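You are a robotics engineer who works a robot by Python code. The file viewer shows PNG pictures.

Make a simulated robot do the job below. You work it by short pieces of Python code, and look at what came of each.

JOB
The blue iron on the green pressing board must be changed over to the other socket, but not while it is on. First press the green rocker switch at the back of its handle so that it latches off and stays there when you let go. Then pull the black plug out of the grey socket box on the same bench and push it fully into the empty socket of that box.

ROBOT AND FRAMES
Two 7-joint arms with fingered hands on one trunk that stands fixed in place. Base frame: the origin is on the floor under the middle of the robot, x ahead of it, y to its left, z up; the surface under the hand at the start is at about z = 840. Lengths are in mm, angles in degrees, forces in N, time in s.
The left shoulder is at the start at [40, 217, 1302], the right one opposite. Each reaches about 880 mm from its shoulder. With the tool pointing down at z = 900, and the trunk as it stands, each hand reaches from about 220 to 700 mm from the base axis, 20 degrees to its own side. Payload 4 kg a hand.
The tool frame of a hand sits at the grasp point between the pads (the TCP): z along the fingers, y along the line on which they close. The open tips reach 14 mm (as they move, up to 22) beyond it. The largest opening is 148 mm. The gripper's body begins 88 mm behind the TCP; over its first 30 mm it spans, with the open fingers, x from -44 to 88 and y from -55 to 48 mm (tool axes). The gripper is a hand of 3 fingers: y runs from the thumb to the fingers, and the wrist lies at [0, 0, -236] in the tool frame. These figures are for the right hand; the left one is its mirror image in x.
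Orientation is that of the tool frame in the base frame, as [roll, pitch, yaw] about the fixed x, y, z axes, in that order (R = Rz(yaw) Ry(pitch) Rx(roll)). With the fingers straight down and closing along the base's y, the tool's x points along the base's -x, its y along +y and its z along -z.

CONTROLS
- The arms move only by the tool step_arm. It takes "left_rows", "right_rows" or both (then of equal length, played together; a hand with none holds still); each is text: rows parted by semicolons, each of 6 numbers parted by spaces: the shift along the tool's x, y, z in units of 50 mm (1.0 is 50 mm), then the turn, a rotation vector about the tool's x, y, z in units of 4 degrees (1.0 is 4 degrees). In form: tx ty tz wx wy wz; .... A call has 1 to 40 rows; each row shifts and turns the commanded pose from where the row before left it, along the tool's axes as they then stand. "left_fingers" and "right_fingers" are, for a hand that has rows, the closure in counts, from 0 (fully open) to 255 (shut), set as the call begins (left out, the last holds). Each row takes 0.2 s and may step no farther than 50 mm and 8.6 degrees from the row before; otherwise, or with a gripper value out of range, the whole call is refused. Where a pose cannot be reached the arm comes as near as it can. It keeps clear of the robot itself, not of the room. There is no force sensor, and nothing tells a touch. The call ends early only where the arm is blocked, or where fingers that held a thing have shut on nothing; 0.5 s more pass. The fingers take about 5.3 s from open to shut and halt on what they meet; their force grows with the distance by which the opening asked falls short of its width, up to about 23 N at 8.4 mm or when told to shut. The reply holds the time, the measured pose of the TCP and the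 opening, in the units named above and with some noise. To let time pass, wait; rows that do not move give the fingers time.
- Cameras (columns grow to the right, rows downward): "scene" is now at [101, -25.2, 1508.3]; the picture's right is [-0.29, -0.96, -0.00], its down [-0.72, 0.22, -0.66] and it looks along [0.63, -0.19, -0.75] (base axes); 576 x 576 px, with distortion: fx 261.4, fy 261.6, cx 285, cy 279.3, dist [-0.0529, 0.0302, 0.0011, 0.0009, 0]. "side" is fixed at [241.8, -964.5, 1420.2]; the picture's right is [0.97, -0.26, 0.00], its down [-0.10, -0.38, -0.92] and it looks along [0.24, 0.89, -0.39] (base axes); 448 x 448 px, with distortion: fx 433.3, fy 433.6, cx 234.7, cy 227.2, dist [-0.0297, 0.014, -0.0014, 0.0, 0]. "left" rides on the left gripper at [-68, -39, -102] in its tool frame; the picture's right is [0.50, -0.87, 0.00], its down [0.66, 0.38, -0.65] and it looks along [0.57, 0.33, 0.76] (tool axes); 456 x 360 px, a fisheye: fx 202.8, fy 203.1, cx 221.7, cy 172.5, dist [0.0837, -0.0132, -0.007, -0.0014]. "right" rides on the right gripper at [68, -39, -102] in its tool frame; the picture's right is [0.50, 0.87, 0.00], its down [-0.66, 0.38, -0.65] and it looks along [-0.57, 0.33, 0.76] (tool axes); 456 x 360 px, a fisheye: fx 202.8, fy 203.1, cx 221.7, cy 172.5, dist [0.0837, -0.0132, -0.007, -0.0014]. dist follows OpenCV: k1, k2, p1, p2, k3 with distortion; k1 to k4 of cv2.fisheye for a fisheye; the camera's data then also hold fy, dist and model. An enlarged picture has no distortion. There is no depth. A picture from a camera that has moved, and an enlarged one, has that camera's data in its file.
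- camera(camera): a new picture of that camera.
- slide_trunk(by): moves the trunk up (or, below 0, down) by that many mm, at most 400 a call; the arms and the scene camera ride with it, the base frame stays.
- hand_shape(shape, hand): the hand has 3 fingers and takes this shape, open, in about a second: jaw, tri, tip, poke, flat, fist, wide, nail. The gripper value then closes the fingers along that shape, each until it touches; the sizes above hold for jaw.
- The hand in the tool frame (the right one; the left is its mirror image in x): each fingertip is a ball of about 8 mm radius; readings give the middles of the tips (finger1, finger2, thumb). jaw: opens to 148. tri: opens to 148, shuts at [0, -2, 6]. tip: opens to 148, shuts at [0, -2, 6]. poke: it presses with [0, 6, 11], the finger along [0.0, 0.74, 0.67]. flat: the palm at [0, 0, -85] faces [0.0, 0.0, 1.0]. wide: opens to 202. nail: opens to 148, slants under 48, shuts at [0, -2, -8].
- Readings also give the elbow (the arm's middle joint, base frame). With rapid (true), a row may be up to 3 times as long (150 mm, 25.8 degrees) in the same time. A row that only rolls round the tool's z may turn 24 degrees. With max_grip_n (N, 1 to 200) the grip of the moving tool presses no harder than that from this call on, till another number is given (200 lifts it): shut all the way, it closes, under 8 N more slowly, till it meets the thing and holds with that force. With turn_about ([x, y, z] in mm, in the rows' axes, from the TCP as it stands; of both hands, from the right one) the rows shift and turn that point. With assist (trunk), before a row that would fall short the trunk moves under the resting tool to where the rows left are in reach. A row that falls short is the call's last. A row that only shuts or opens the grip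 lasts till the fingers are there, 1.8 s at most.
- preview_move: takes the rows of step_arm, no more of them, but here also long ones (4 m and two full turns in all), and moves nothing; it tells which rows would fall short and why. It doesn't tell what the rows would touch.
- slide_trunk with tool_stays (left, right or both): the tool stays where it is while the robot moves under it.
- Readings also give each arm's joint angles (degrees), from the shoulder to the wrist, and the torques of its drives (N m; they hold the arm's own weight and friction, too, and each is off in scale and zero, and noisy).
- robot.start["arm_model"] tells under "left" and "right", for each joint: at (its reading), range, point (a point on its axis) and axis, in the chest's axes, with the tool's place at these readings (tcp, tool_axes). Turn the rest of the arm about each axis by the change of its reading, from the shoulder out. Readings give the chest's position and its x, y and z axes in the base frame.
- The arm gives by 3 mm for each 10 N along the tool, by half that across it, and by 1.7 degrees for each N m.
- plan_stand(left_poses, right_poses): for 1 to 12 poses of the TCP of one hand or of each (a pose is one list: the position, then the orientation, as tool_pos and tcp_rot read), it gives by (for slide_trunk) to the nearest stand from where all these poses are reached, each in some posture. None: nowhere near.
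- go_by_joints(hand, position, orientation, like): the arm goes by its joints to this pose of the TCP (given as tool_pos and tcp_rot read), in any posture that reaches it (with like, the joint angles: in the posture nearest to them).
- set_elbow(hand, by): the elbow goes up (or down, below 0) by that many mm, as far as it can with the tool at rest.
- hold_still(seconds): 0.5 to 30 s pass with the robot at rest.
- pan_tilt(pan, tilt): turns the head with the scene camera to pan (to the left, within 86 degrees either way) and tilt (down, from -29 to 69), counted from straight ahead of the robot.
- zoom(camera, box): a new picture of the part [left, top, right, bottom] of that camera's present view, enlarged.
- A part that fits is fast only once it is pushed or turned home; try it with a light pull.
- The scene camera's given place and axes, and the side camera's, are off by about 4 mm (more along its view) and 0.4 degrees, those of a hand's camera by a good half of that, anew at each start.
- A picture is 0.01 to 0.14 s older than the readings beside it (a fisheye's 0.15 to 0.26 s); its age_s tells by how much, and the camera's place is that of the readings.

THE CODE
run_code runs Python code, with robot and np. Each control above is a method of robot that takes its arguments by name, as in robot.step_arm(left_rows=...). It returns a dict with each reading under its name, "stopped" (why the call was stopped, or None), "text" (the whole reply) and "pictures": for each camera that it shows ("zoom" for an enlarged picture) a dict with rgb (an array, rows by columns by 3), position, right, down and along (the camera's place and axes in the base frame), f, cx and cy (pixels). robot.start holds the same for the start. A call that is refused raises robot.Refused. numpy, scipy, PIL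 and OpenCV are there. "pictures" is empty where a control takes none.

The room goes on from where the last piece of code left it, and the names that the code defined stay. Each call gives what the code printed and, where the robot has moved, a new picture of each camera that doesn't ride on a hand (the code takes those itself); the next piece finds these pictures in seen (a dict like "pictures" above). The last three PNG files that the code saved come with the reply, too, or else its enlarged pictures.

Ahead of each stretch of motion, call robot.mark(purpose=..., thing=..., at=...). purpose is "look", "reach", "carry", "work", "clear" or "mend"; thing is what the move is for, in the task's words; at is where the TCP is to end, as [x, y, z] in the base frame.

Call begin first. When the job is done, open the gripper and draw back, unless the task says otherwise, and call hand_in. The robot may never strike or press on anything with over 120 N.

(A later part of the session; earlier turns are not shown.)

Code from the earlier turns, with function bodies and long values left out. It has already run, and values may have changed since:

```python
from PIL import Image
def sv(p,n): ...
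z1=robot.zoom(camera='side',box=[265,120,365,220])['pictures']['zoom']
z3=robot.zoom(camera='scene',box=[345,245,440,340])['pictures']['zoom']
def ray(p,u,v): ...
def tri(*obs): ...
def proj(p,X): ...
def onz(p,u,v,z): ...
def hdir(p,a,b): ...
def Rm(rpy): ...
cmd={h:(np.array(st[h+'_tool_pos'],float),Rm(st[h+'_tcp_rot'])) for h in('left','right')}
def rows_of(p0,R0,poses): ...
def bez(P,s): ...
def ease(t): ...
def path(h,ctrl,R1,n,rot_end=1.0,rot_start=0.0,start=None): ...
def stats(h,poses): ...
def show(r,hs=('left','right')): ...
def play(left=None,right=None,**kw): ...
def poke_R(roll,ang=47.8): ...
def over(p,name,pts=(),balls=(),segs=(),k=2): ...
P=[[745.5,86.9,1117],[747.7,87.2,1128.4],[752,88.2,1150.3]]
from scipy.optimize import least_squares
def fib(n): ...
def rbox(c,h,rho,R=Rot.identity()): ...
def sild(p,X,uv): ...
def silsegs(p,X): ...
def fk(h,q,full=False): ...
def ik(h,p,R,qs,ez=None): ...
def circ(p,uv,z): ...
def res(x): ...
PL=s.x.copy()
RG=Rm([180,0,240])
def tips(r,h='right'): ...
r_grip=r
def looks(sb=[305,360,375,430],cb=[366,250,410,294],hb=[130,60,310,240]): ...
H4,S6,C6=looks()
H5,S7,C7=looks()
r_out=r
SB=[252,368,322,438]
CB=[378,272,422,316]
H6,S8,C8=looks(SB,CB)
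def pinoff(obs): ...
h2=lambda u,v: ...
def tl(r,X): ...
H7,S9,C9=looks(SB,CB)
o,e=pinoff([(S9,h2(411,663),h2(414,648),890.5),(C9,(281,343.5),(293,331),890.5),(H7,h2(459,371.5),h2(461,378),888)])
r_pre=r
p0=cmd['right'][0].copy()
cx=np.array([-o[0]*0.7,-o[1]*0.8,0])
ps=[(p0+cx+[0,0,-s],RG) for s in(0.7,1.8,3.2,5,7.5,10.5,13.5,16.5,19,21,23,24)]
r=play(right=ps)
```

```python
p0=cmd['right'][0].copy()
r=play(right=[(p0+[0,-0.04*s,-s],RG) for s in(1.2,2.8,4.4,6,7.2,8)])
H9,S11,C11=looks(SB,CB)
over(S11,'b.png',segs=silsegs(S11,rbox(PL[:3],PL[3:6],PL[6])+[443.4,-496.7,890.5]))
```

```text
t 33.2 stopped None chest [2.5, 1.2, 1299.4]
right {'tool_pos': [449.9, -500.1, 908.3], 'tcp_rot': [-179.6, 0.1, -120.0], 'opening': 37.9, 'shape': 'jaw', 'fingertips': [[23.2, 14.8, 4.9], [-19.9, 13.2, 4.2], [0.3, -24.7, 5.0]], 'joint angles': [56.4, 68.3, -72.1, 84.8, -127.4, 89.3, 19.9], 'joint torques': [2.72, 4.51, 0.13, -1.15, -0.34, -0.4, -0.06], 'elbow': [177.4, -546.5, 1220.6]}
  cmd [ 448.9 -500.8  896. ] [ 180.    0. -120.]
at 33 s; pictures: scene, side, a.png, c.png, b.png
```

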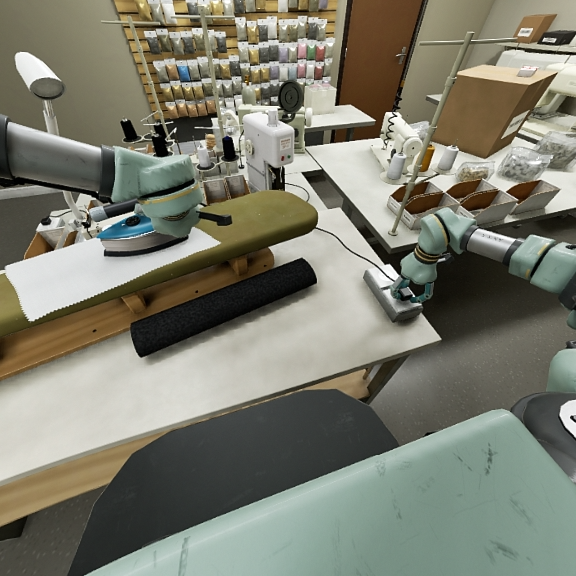

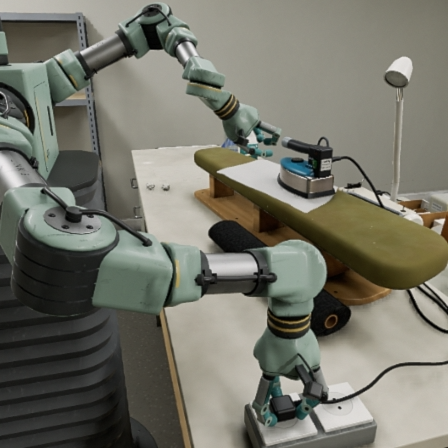

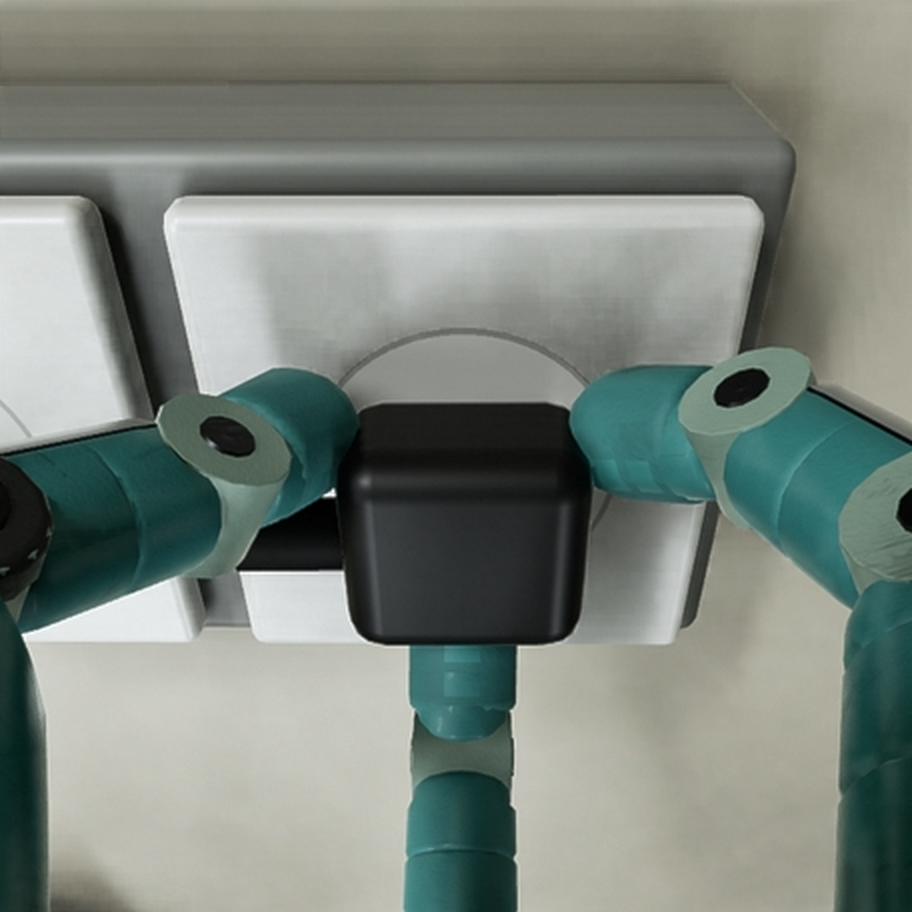

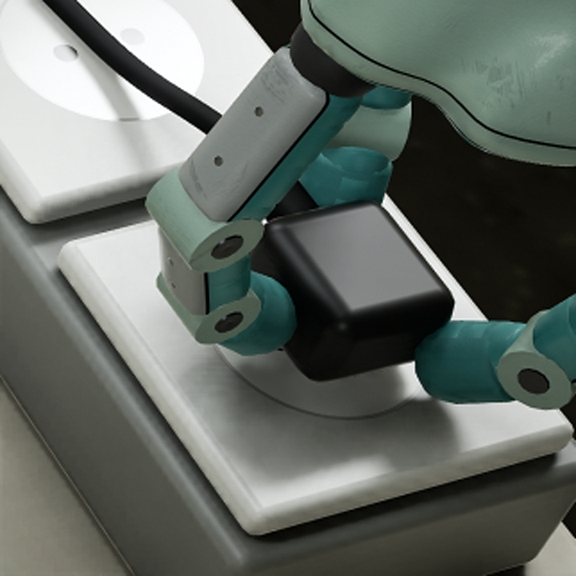

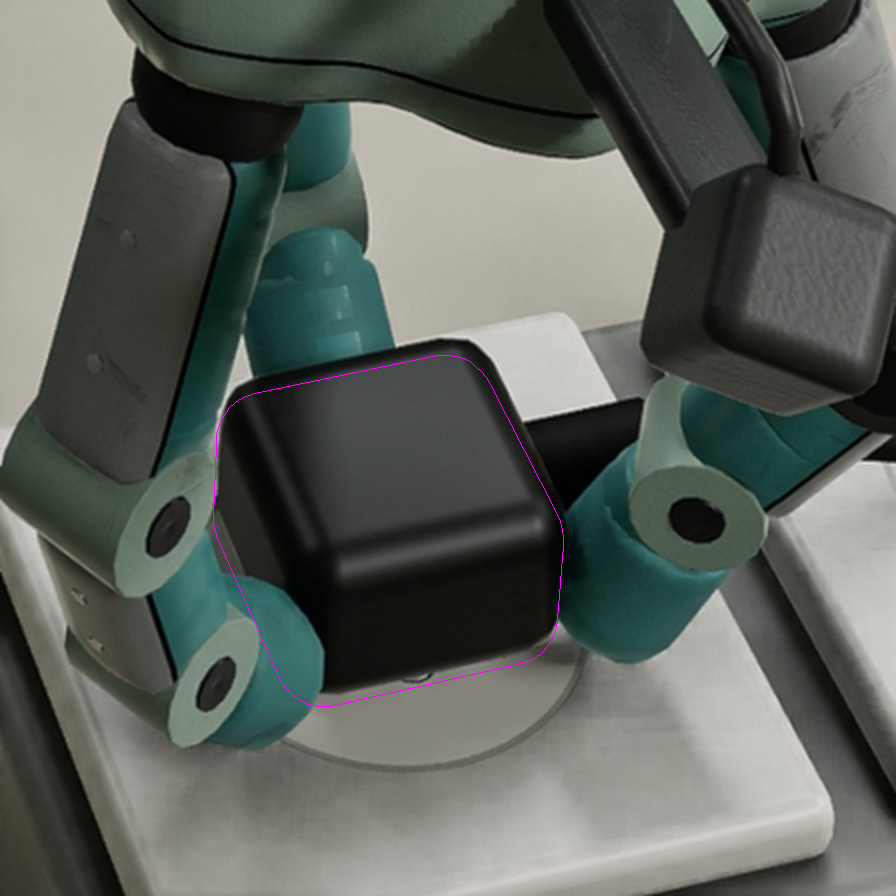

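```python
def force(r,r0):
    P_,Q,pts,axs=fk('right',r['right_joint angles'],True)
    J=np.cross(axs,P_-pts);dt=np.array(r['right_joint torques'])-r0['right_joint torques']
    return np.linalg.lstsq(J,dt,rcond=None)[0].round(1)
print(force(r,r_pre))
p0=cmd['right'][0].copy()
r=play(right=[(p0+[0,-0.04*s,-s],RG) for s in(1.2,2.8,4.4,6,7.2,8)])
print(force(r,r_pre))
H10,S12,C12=looks(SB,CB)
over(S12,'b.png',segs=silsegs(S12,rbox(PL[:3],PL[3:6],PL[6])+[443.4,-496.7,890.5]))
```

```text
[ 0. -0. -0.]
t 34.7 stopped None chest [1.5, 2.4, 1300.0]
right {'tool_pos': [449.4, -498.7, 903.2], 'tcp_rot': [-179.4, 0.2, -120.1], 'opening': 38.5, 'shape': 'jaw', 'fingertips': [[21.9, 14.7, 5.2], [-17.9, 12.0, 2.8], [0.1, -23.9, 5.3]], 'joint angles': [55.9, 67.8, -72.1, 84.2, -127.4, 88.6, 20.0], 'joint torques': [0.83, 4.5, -1.0, -1.96, -0.52, -0.48, -0.05], 'elbow': [180.7, -542.7, 1215.4]}
  cmd [ 448.9 -501.1  888. ] [ 180.    0. -120.]
[ 0. -0. -0.]
at 35 s; pictures: scene, side, a.png, c.png, b.png
```

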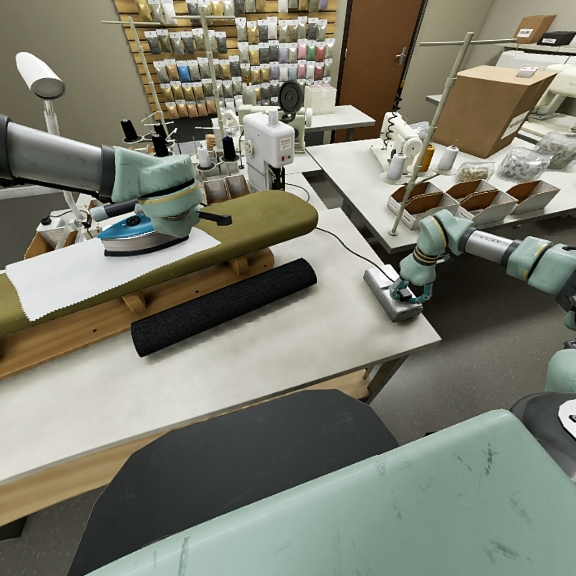

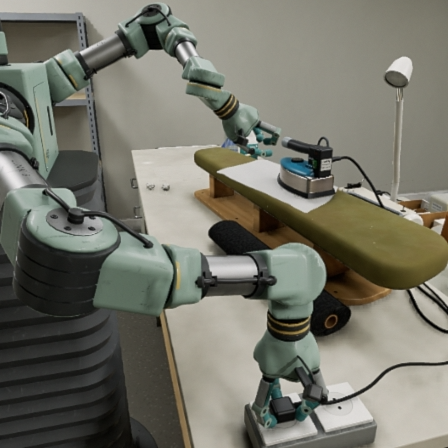

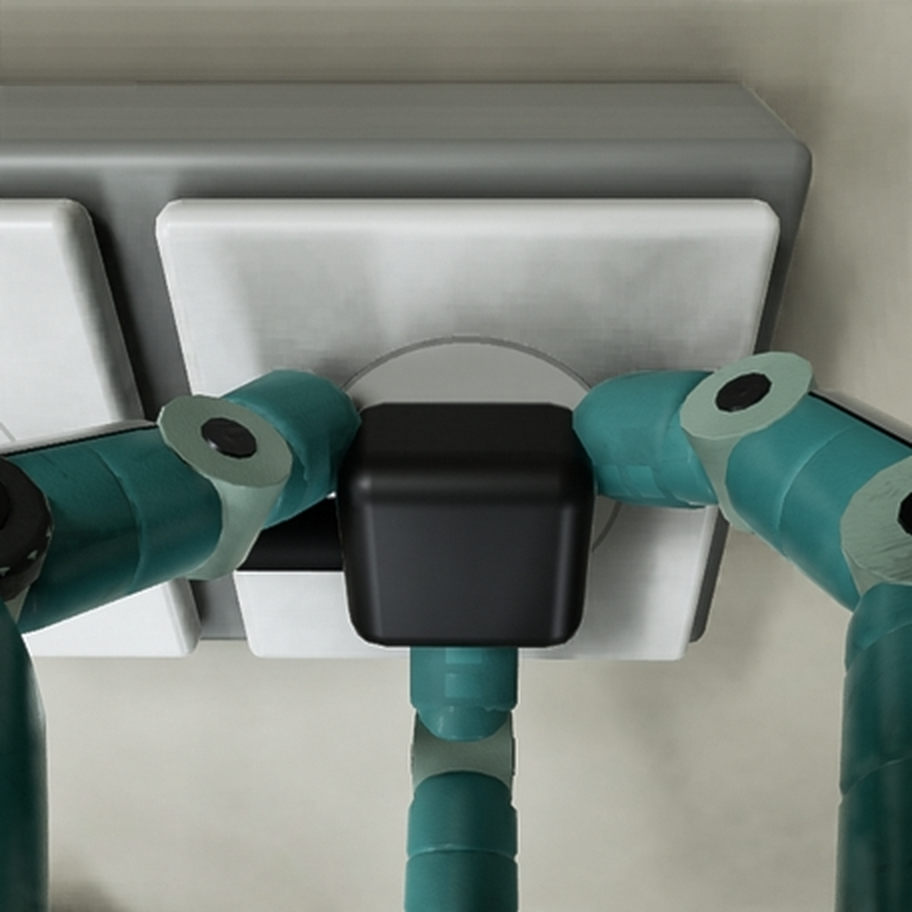

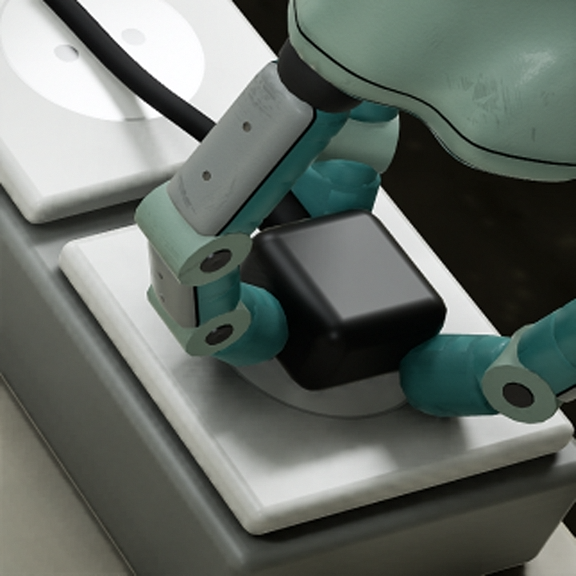

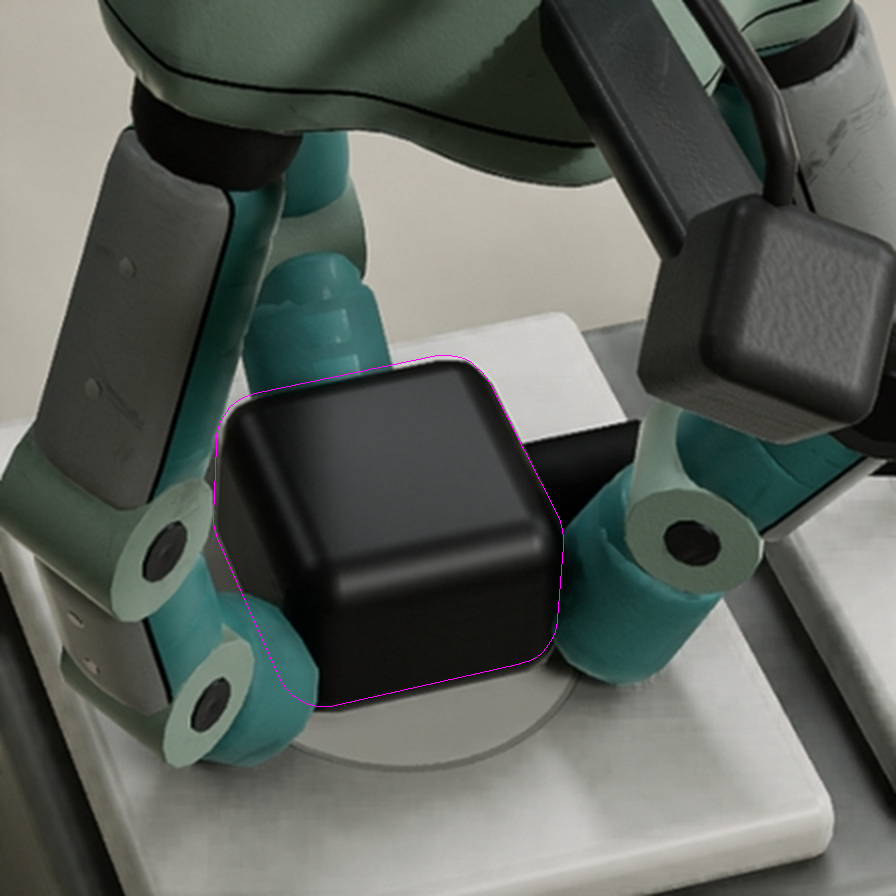

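```python
def force(r,r0):
    P_,Q,pts,axs=fk('right',r['right_joint angles'],True)
    J=np.cross(axs,P_-pts)/1000;dt=np.array(r['right_joint torques'])-r0['right_joint torques']
    return np.linalg.lstsq(J,dt,rcond=None)[0].round(1)
print(force(r,r_pre))
p0=cmd['right'][0].copy(); e=np.array([448.9,-500.6,908.0])
robot.mark(purpose='work',thing='black plug',at=e.tolist())
r=play(right=path('right',[e],RG,7))
print(force(r,r_pre))
H11,S13,C13=looks(SB,CB)
over(S13,'b.png',segs=silsegs(S13,rbox(PL[:3],PL[3:6],PL[6])+[443.4,-496.7,890.5]))
```

```text
[  3.3  -2.  -26.7]
t 36.3 stopped None chest [5.7, -2.1, 1301.7]
right {'tool_pos': [449.9, -498.0, 905.8], 'tcp_rot': [179.9, 0.1, -119.7], 'opening': 37.7, 'shape': 'jaw', 'fingertips': [[21.9, 14.7, 5.2], [-18.3, 12.1, 4.7], [0.3, -25.0, 5.2]], 'joint angles': [56.4, 68.5, -72.3, 85.8, -127.6, 89.6, 20.1], 'joint torques': [12.18, 13.07, 5.05, -0.35, -0.59, 0.24, 0.06], 'elbow': [178.6, -547.2, 1221.5]}
  cmd [ 448.9 -500.6  908. ] [ 180.    0. -120.]
[-4.8 -3.9  7.2]
at 36 s; pictures: scene, side, a.png, c.png, b.png
```

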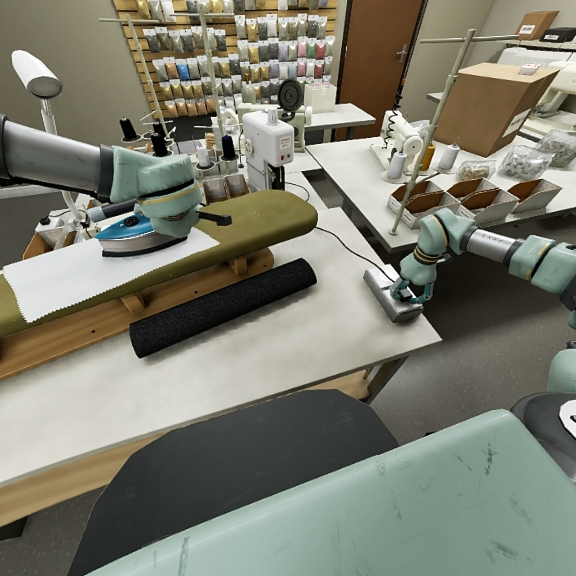

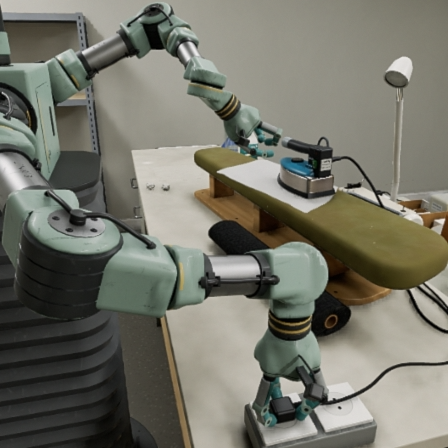

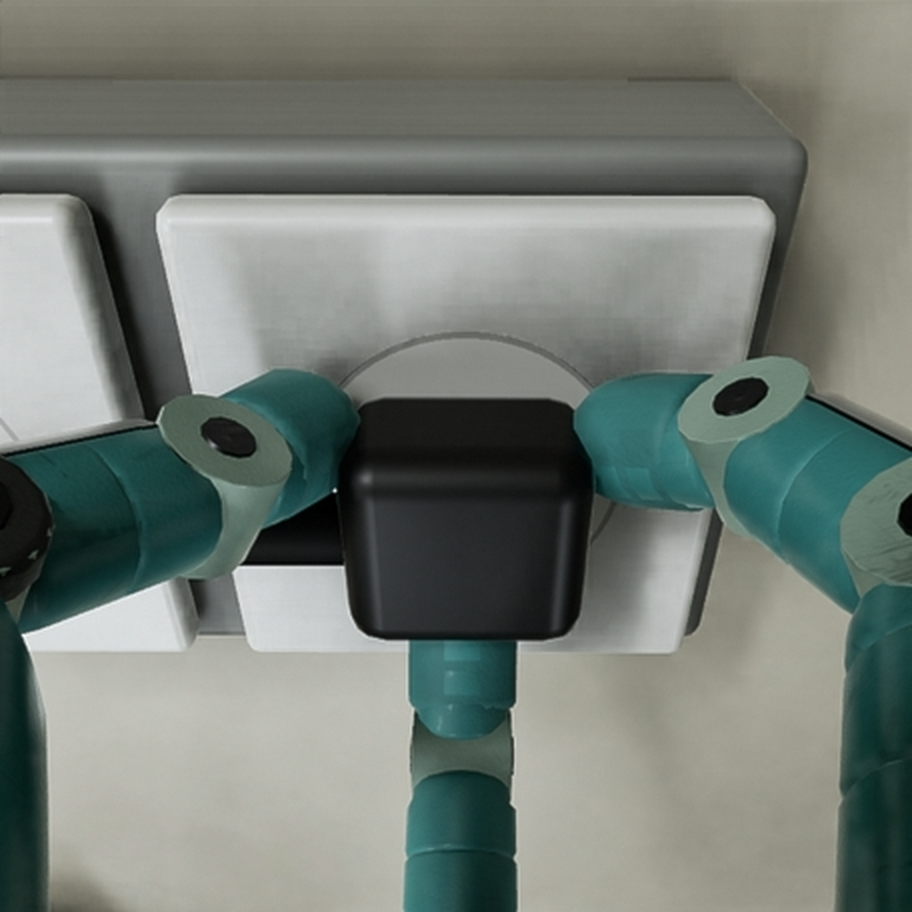

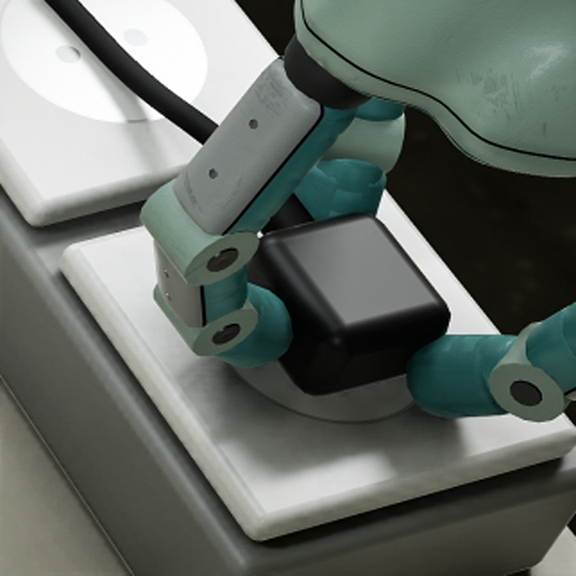

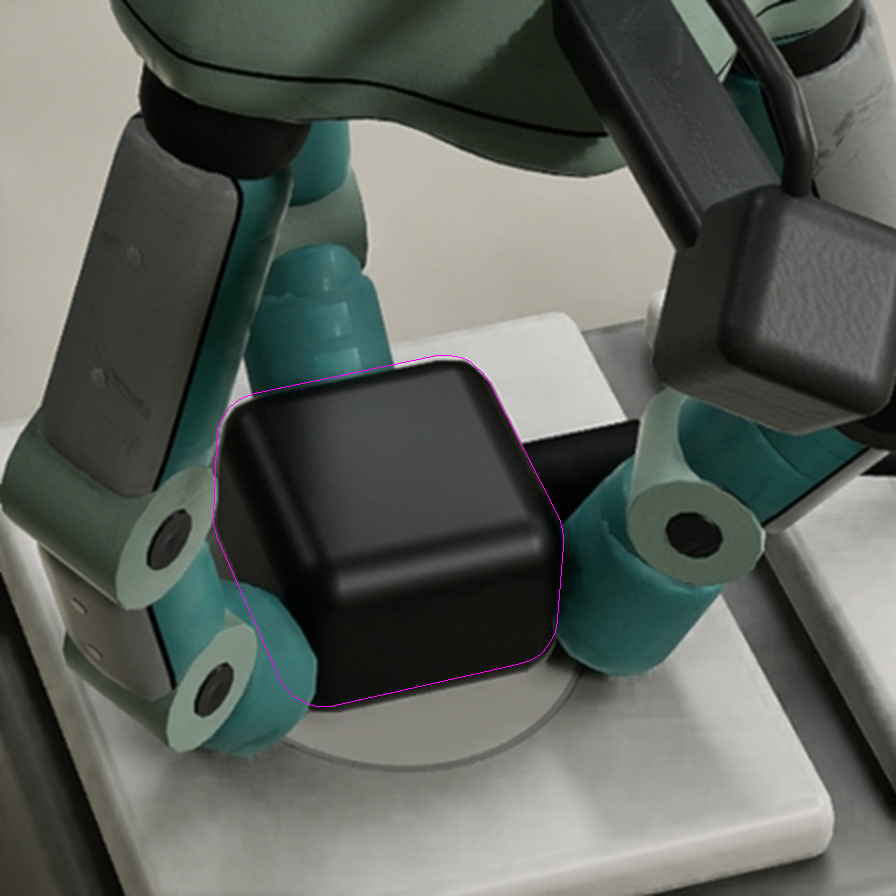

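```python
p0=cmd['right'][0].copy(); p1=p0+[0.5,1.2,-1]; e=np.array([435,-495,1050.])
ps=[(p1,RG)]*4+path('right',[p1+[0,0,75],e],RG,13,start=(p1,RG))
pv=robot.preview_move(right_rows=rows_of(*cmd['right'],ps)); print(pv['text'])
if 'every row' in pv['text']:
    robot.mark(purpose='clear',thing='black plug',at=e.tolist())
    r=play(right=ps,right_fingers=0)
    A=robot.zoom(camera='side',box=SB)['pictures']['zoom']
    over(A,'a.png',segs=silsegs(A,rbox(PL[:3],PL[3:6],PL[6])+[443.4,-496.7,890.5]))
    B=robot.zoom(camera='side',box=[265,120,365,220])['pictures']['zoom']
    Image.fromarray(np.hstack([z1['rgb'],B['rgb']])).save('b.png')
    D=robot.zoom(camera='scene',box=[345,245,440,340])['pictures']['zoom']
    Image.fromarray(np.hstack([z3['rgb'],D['rgb']])).save('c.png')
```

```text
every row is in reach
right fingertips at the last pose, as now bent (base frame): [[411.0, -506.0, 1045.0], [434.0, -472.0, 1046.0], [456.0, -507.0, 1045.0]]
t 40.1 stopped None chest [4.6, -2.5, 1300.8]
right {'tool_pos': [435.1, -493.3, 1051.4], 'tcp_rot': [180.0, -0.2, -120.0], 'opening': 146.2, 'shape': 'jaw', 'fingertips': [[70.9, 40.9, 6.6], [-71.0, 41.0, 5.8], [0.3, -81.7, 6.3]], 'joint angles': [73.6, 75.0, -71.5, 96.9, -131.6, 113.8, 13.5], 'joint torques': [10.66, 4.68, 4.67, -0.33, -0.05, 0.09, -0.08], 'elbow': [158.5, -561.8, 1277.4]}
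  cmd [ 435. -495. 1050.] [ 180.    0. -120.]
at 40 s; pictures: scene, side, a.png, b.png, c.png
```

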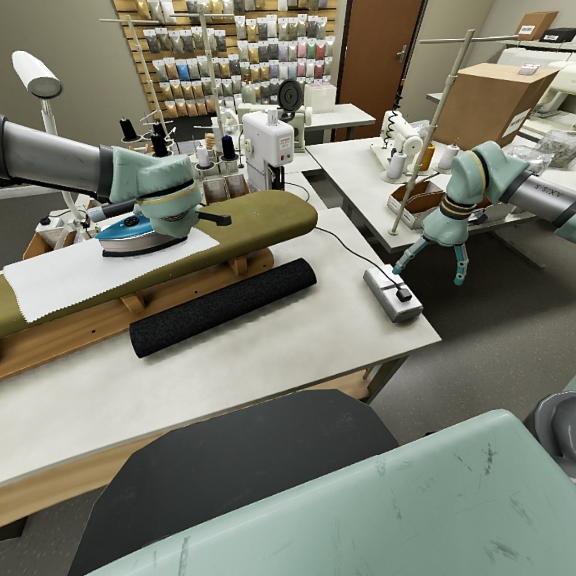

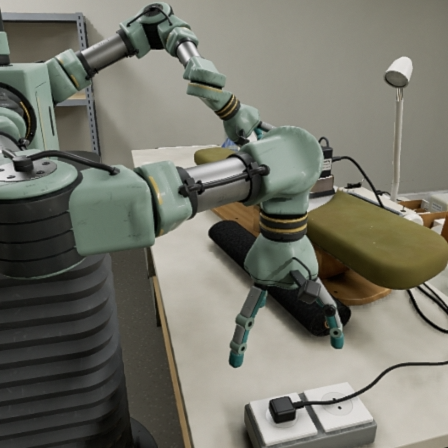

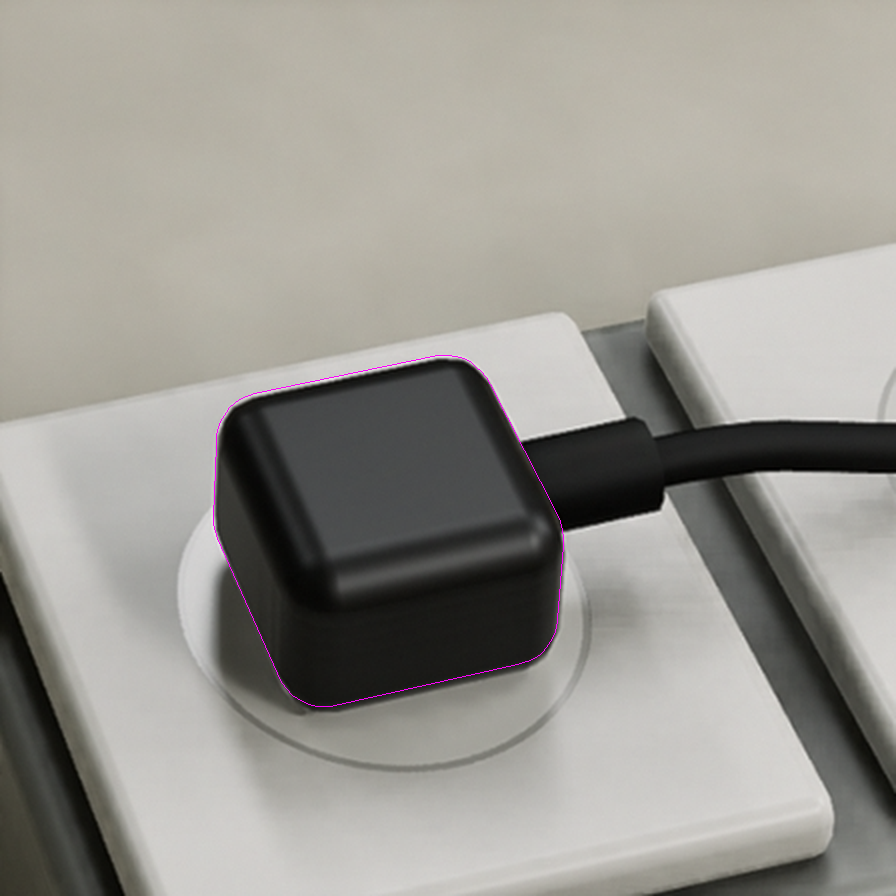

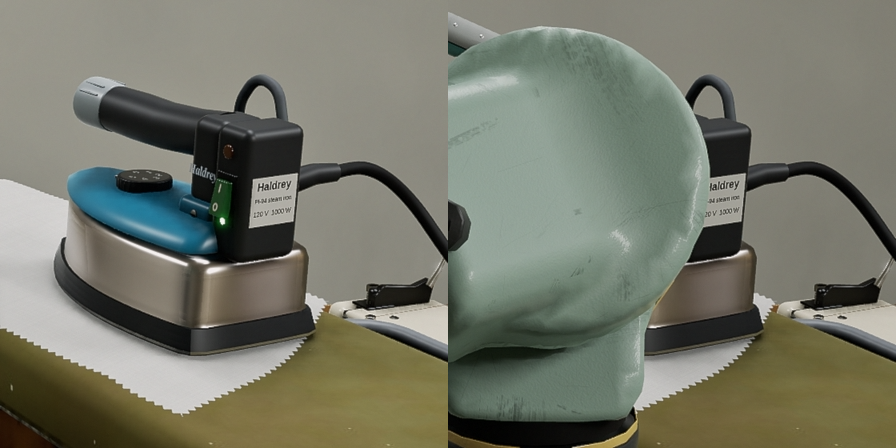

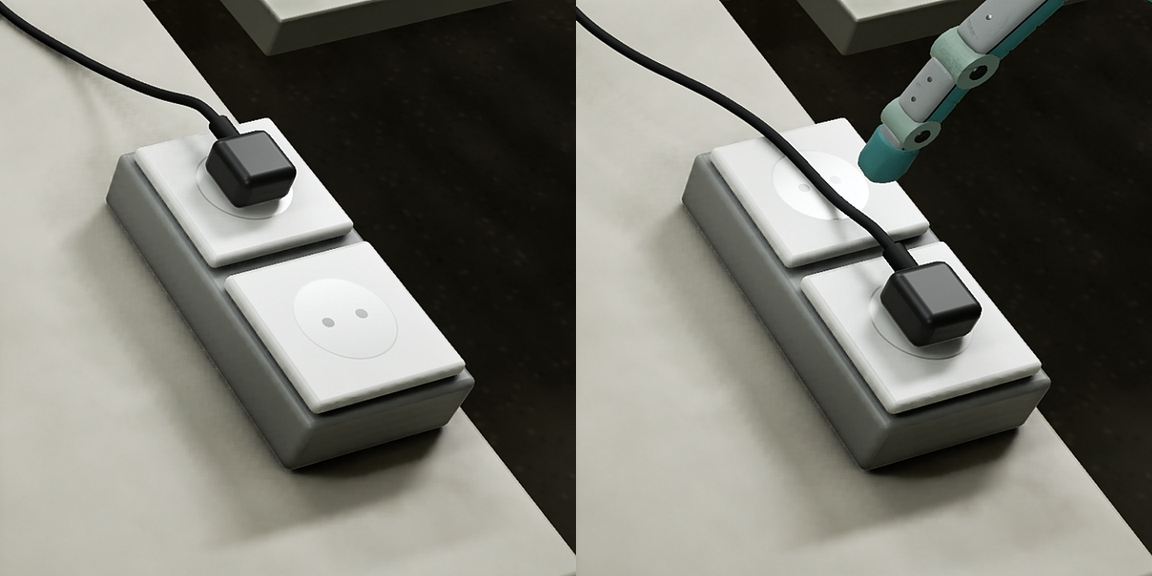

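```python
A=robot.zoom(camera='left',box=[115,75,215,175])['pictures']['zoom']; over(A,'a.png',P)
```

```text
at 40 s; pictures: a.png
```

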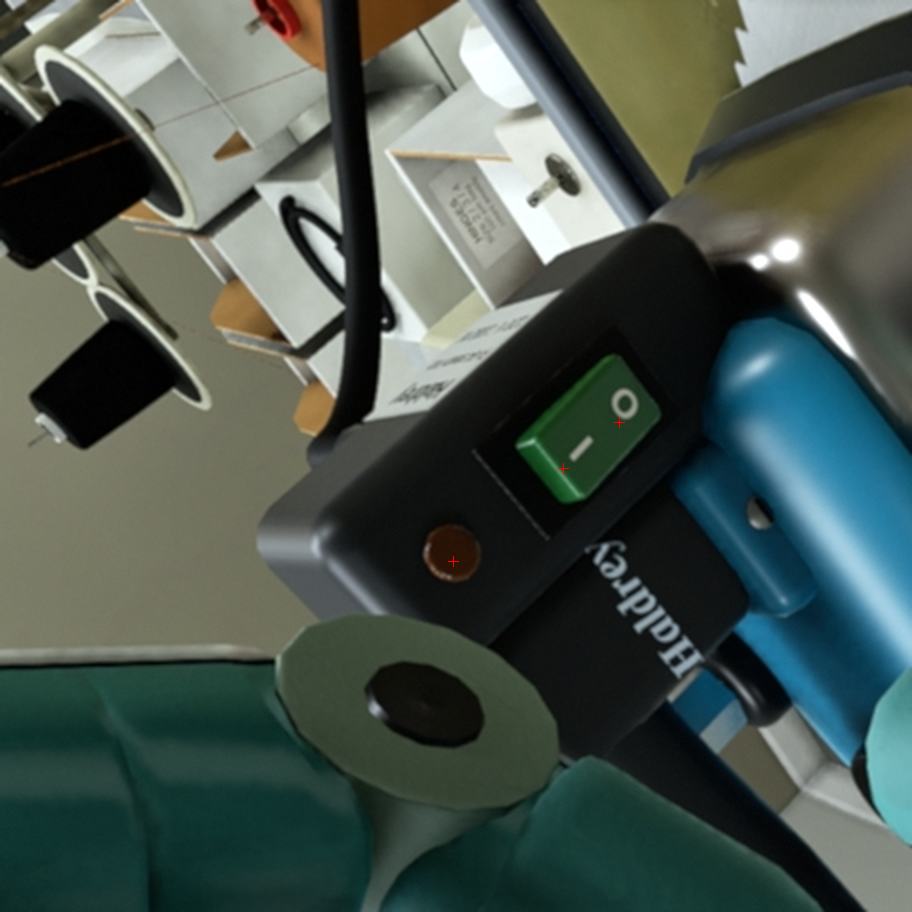

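```python
robot.mark(purpose='clear',thing='green rocker switch',at=cmd['left'][0].round(1).tolist())
r=robot.hand_shape(shape='jaw',hand='left'); print(r['left_opening'],tips(r,'left').round(0))
A=robot.zoom(camera='left',box=[115,75,215,175])['pictures']['zoom']; sv(A,'a.png')
```

```text
146.5 [[ 6.530e+02 -1.000e+00  1.192e+03]
 [ 6.270e+02  1.330e+02  1.192e+03]
 [ 5.600e+02  5.000e+01  1.109e+03]]
at 41 s; pictures: scene, side, a.png
```

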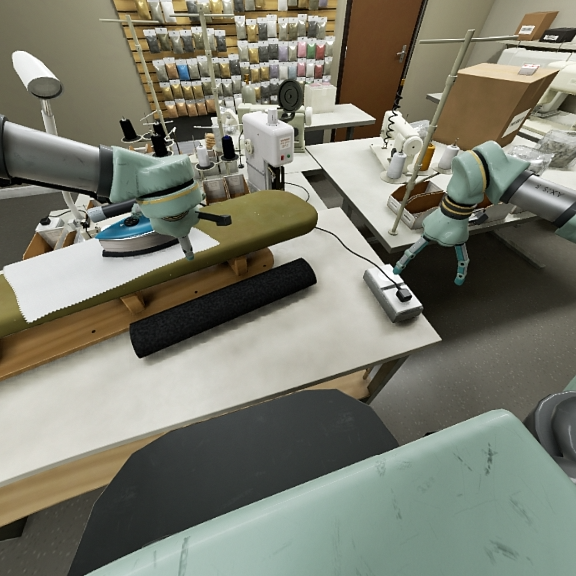

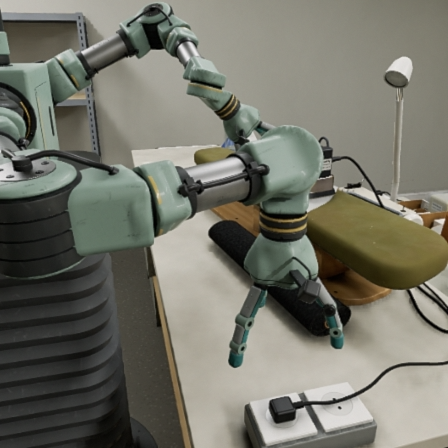

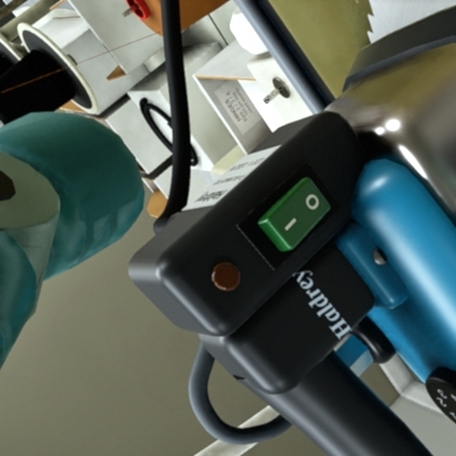

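Request:
hand_in()

```text
Handed in.
```

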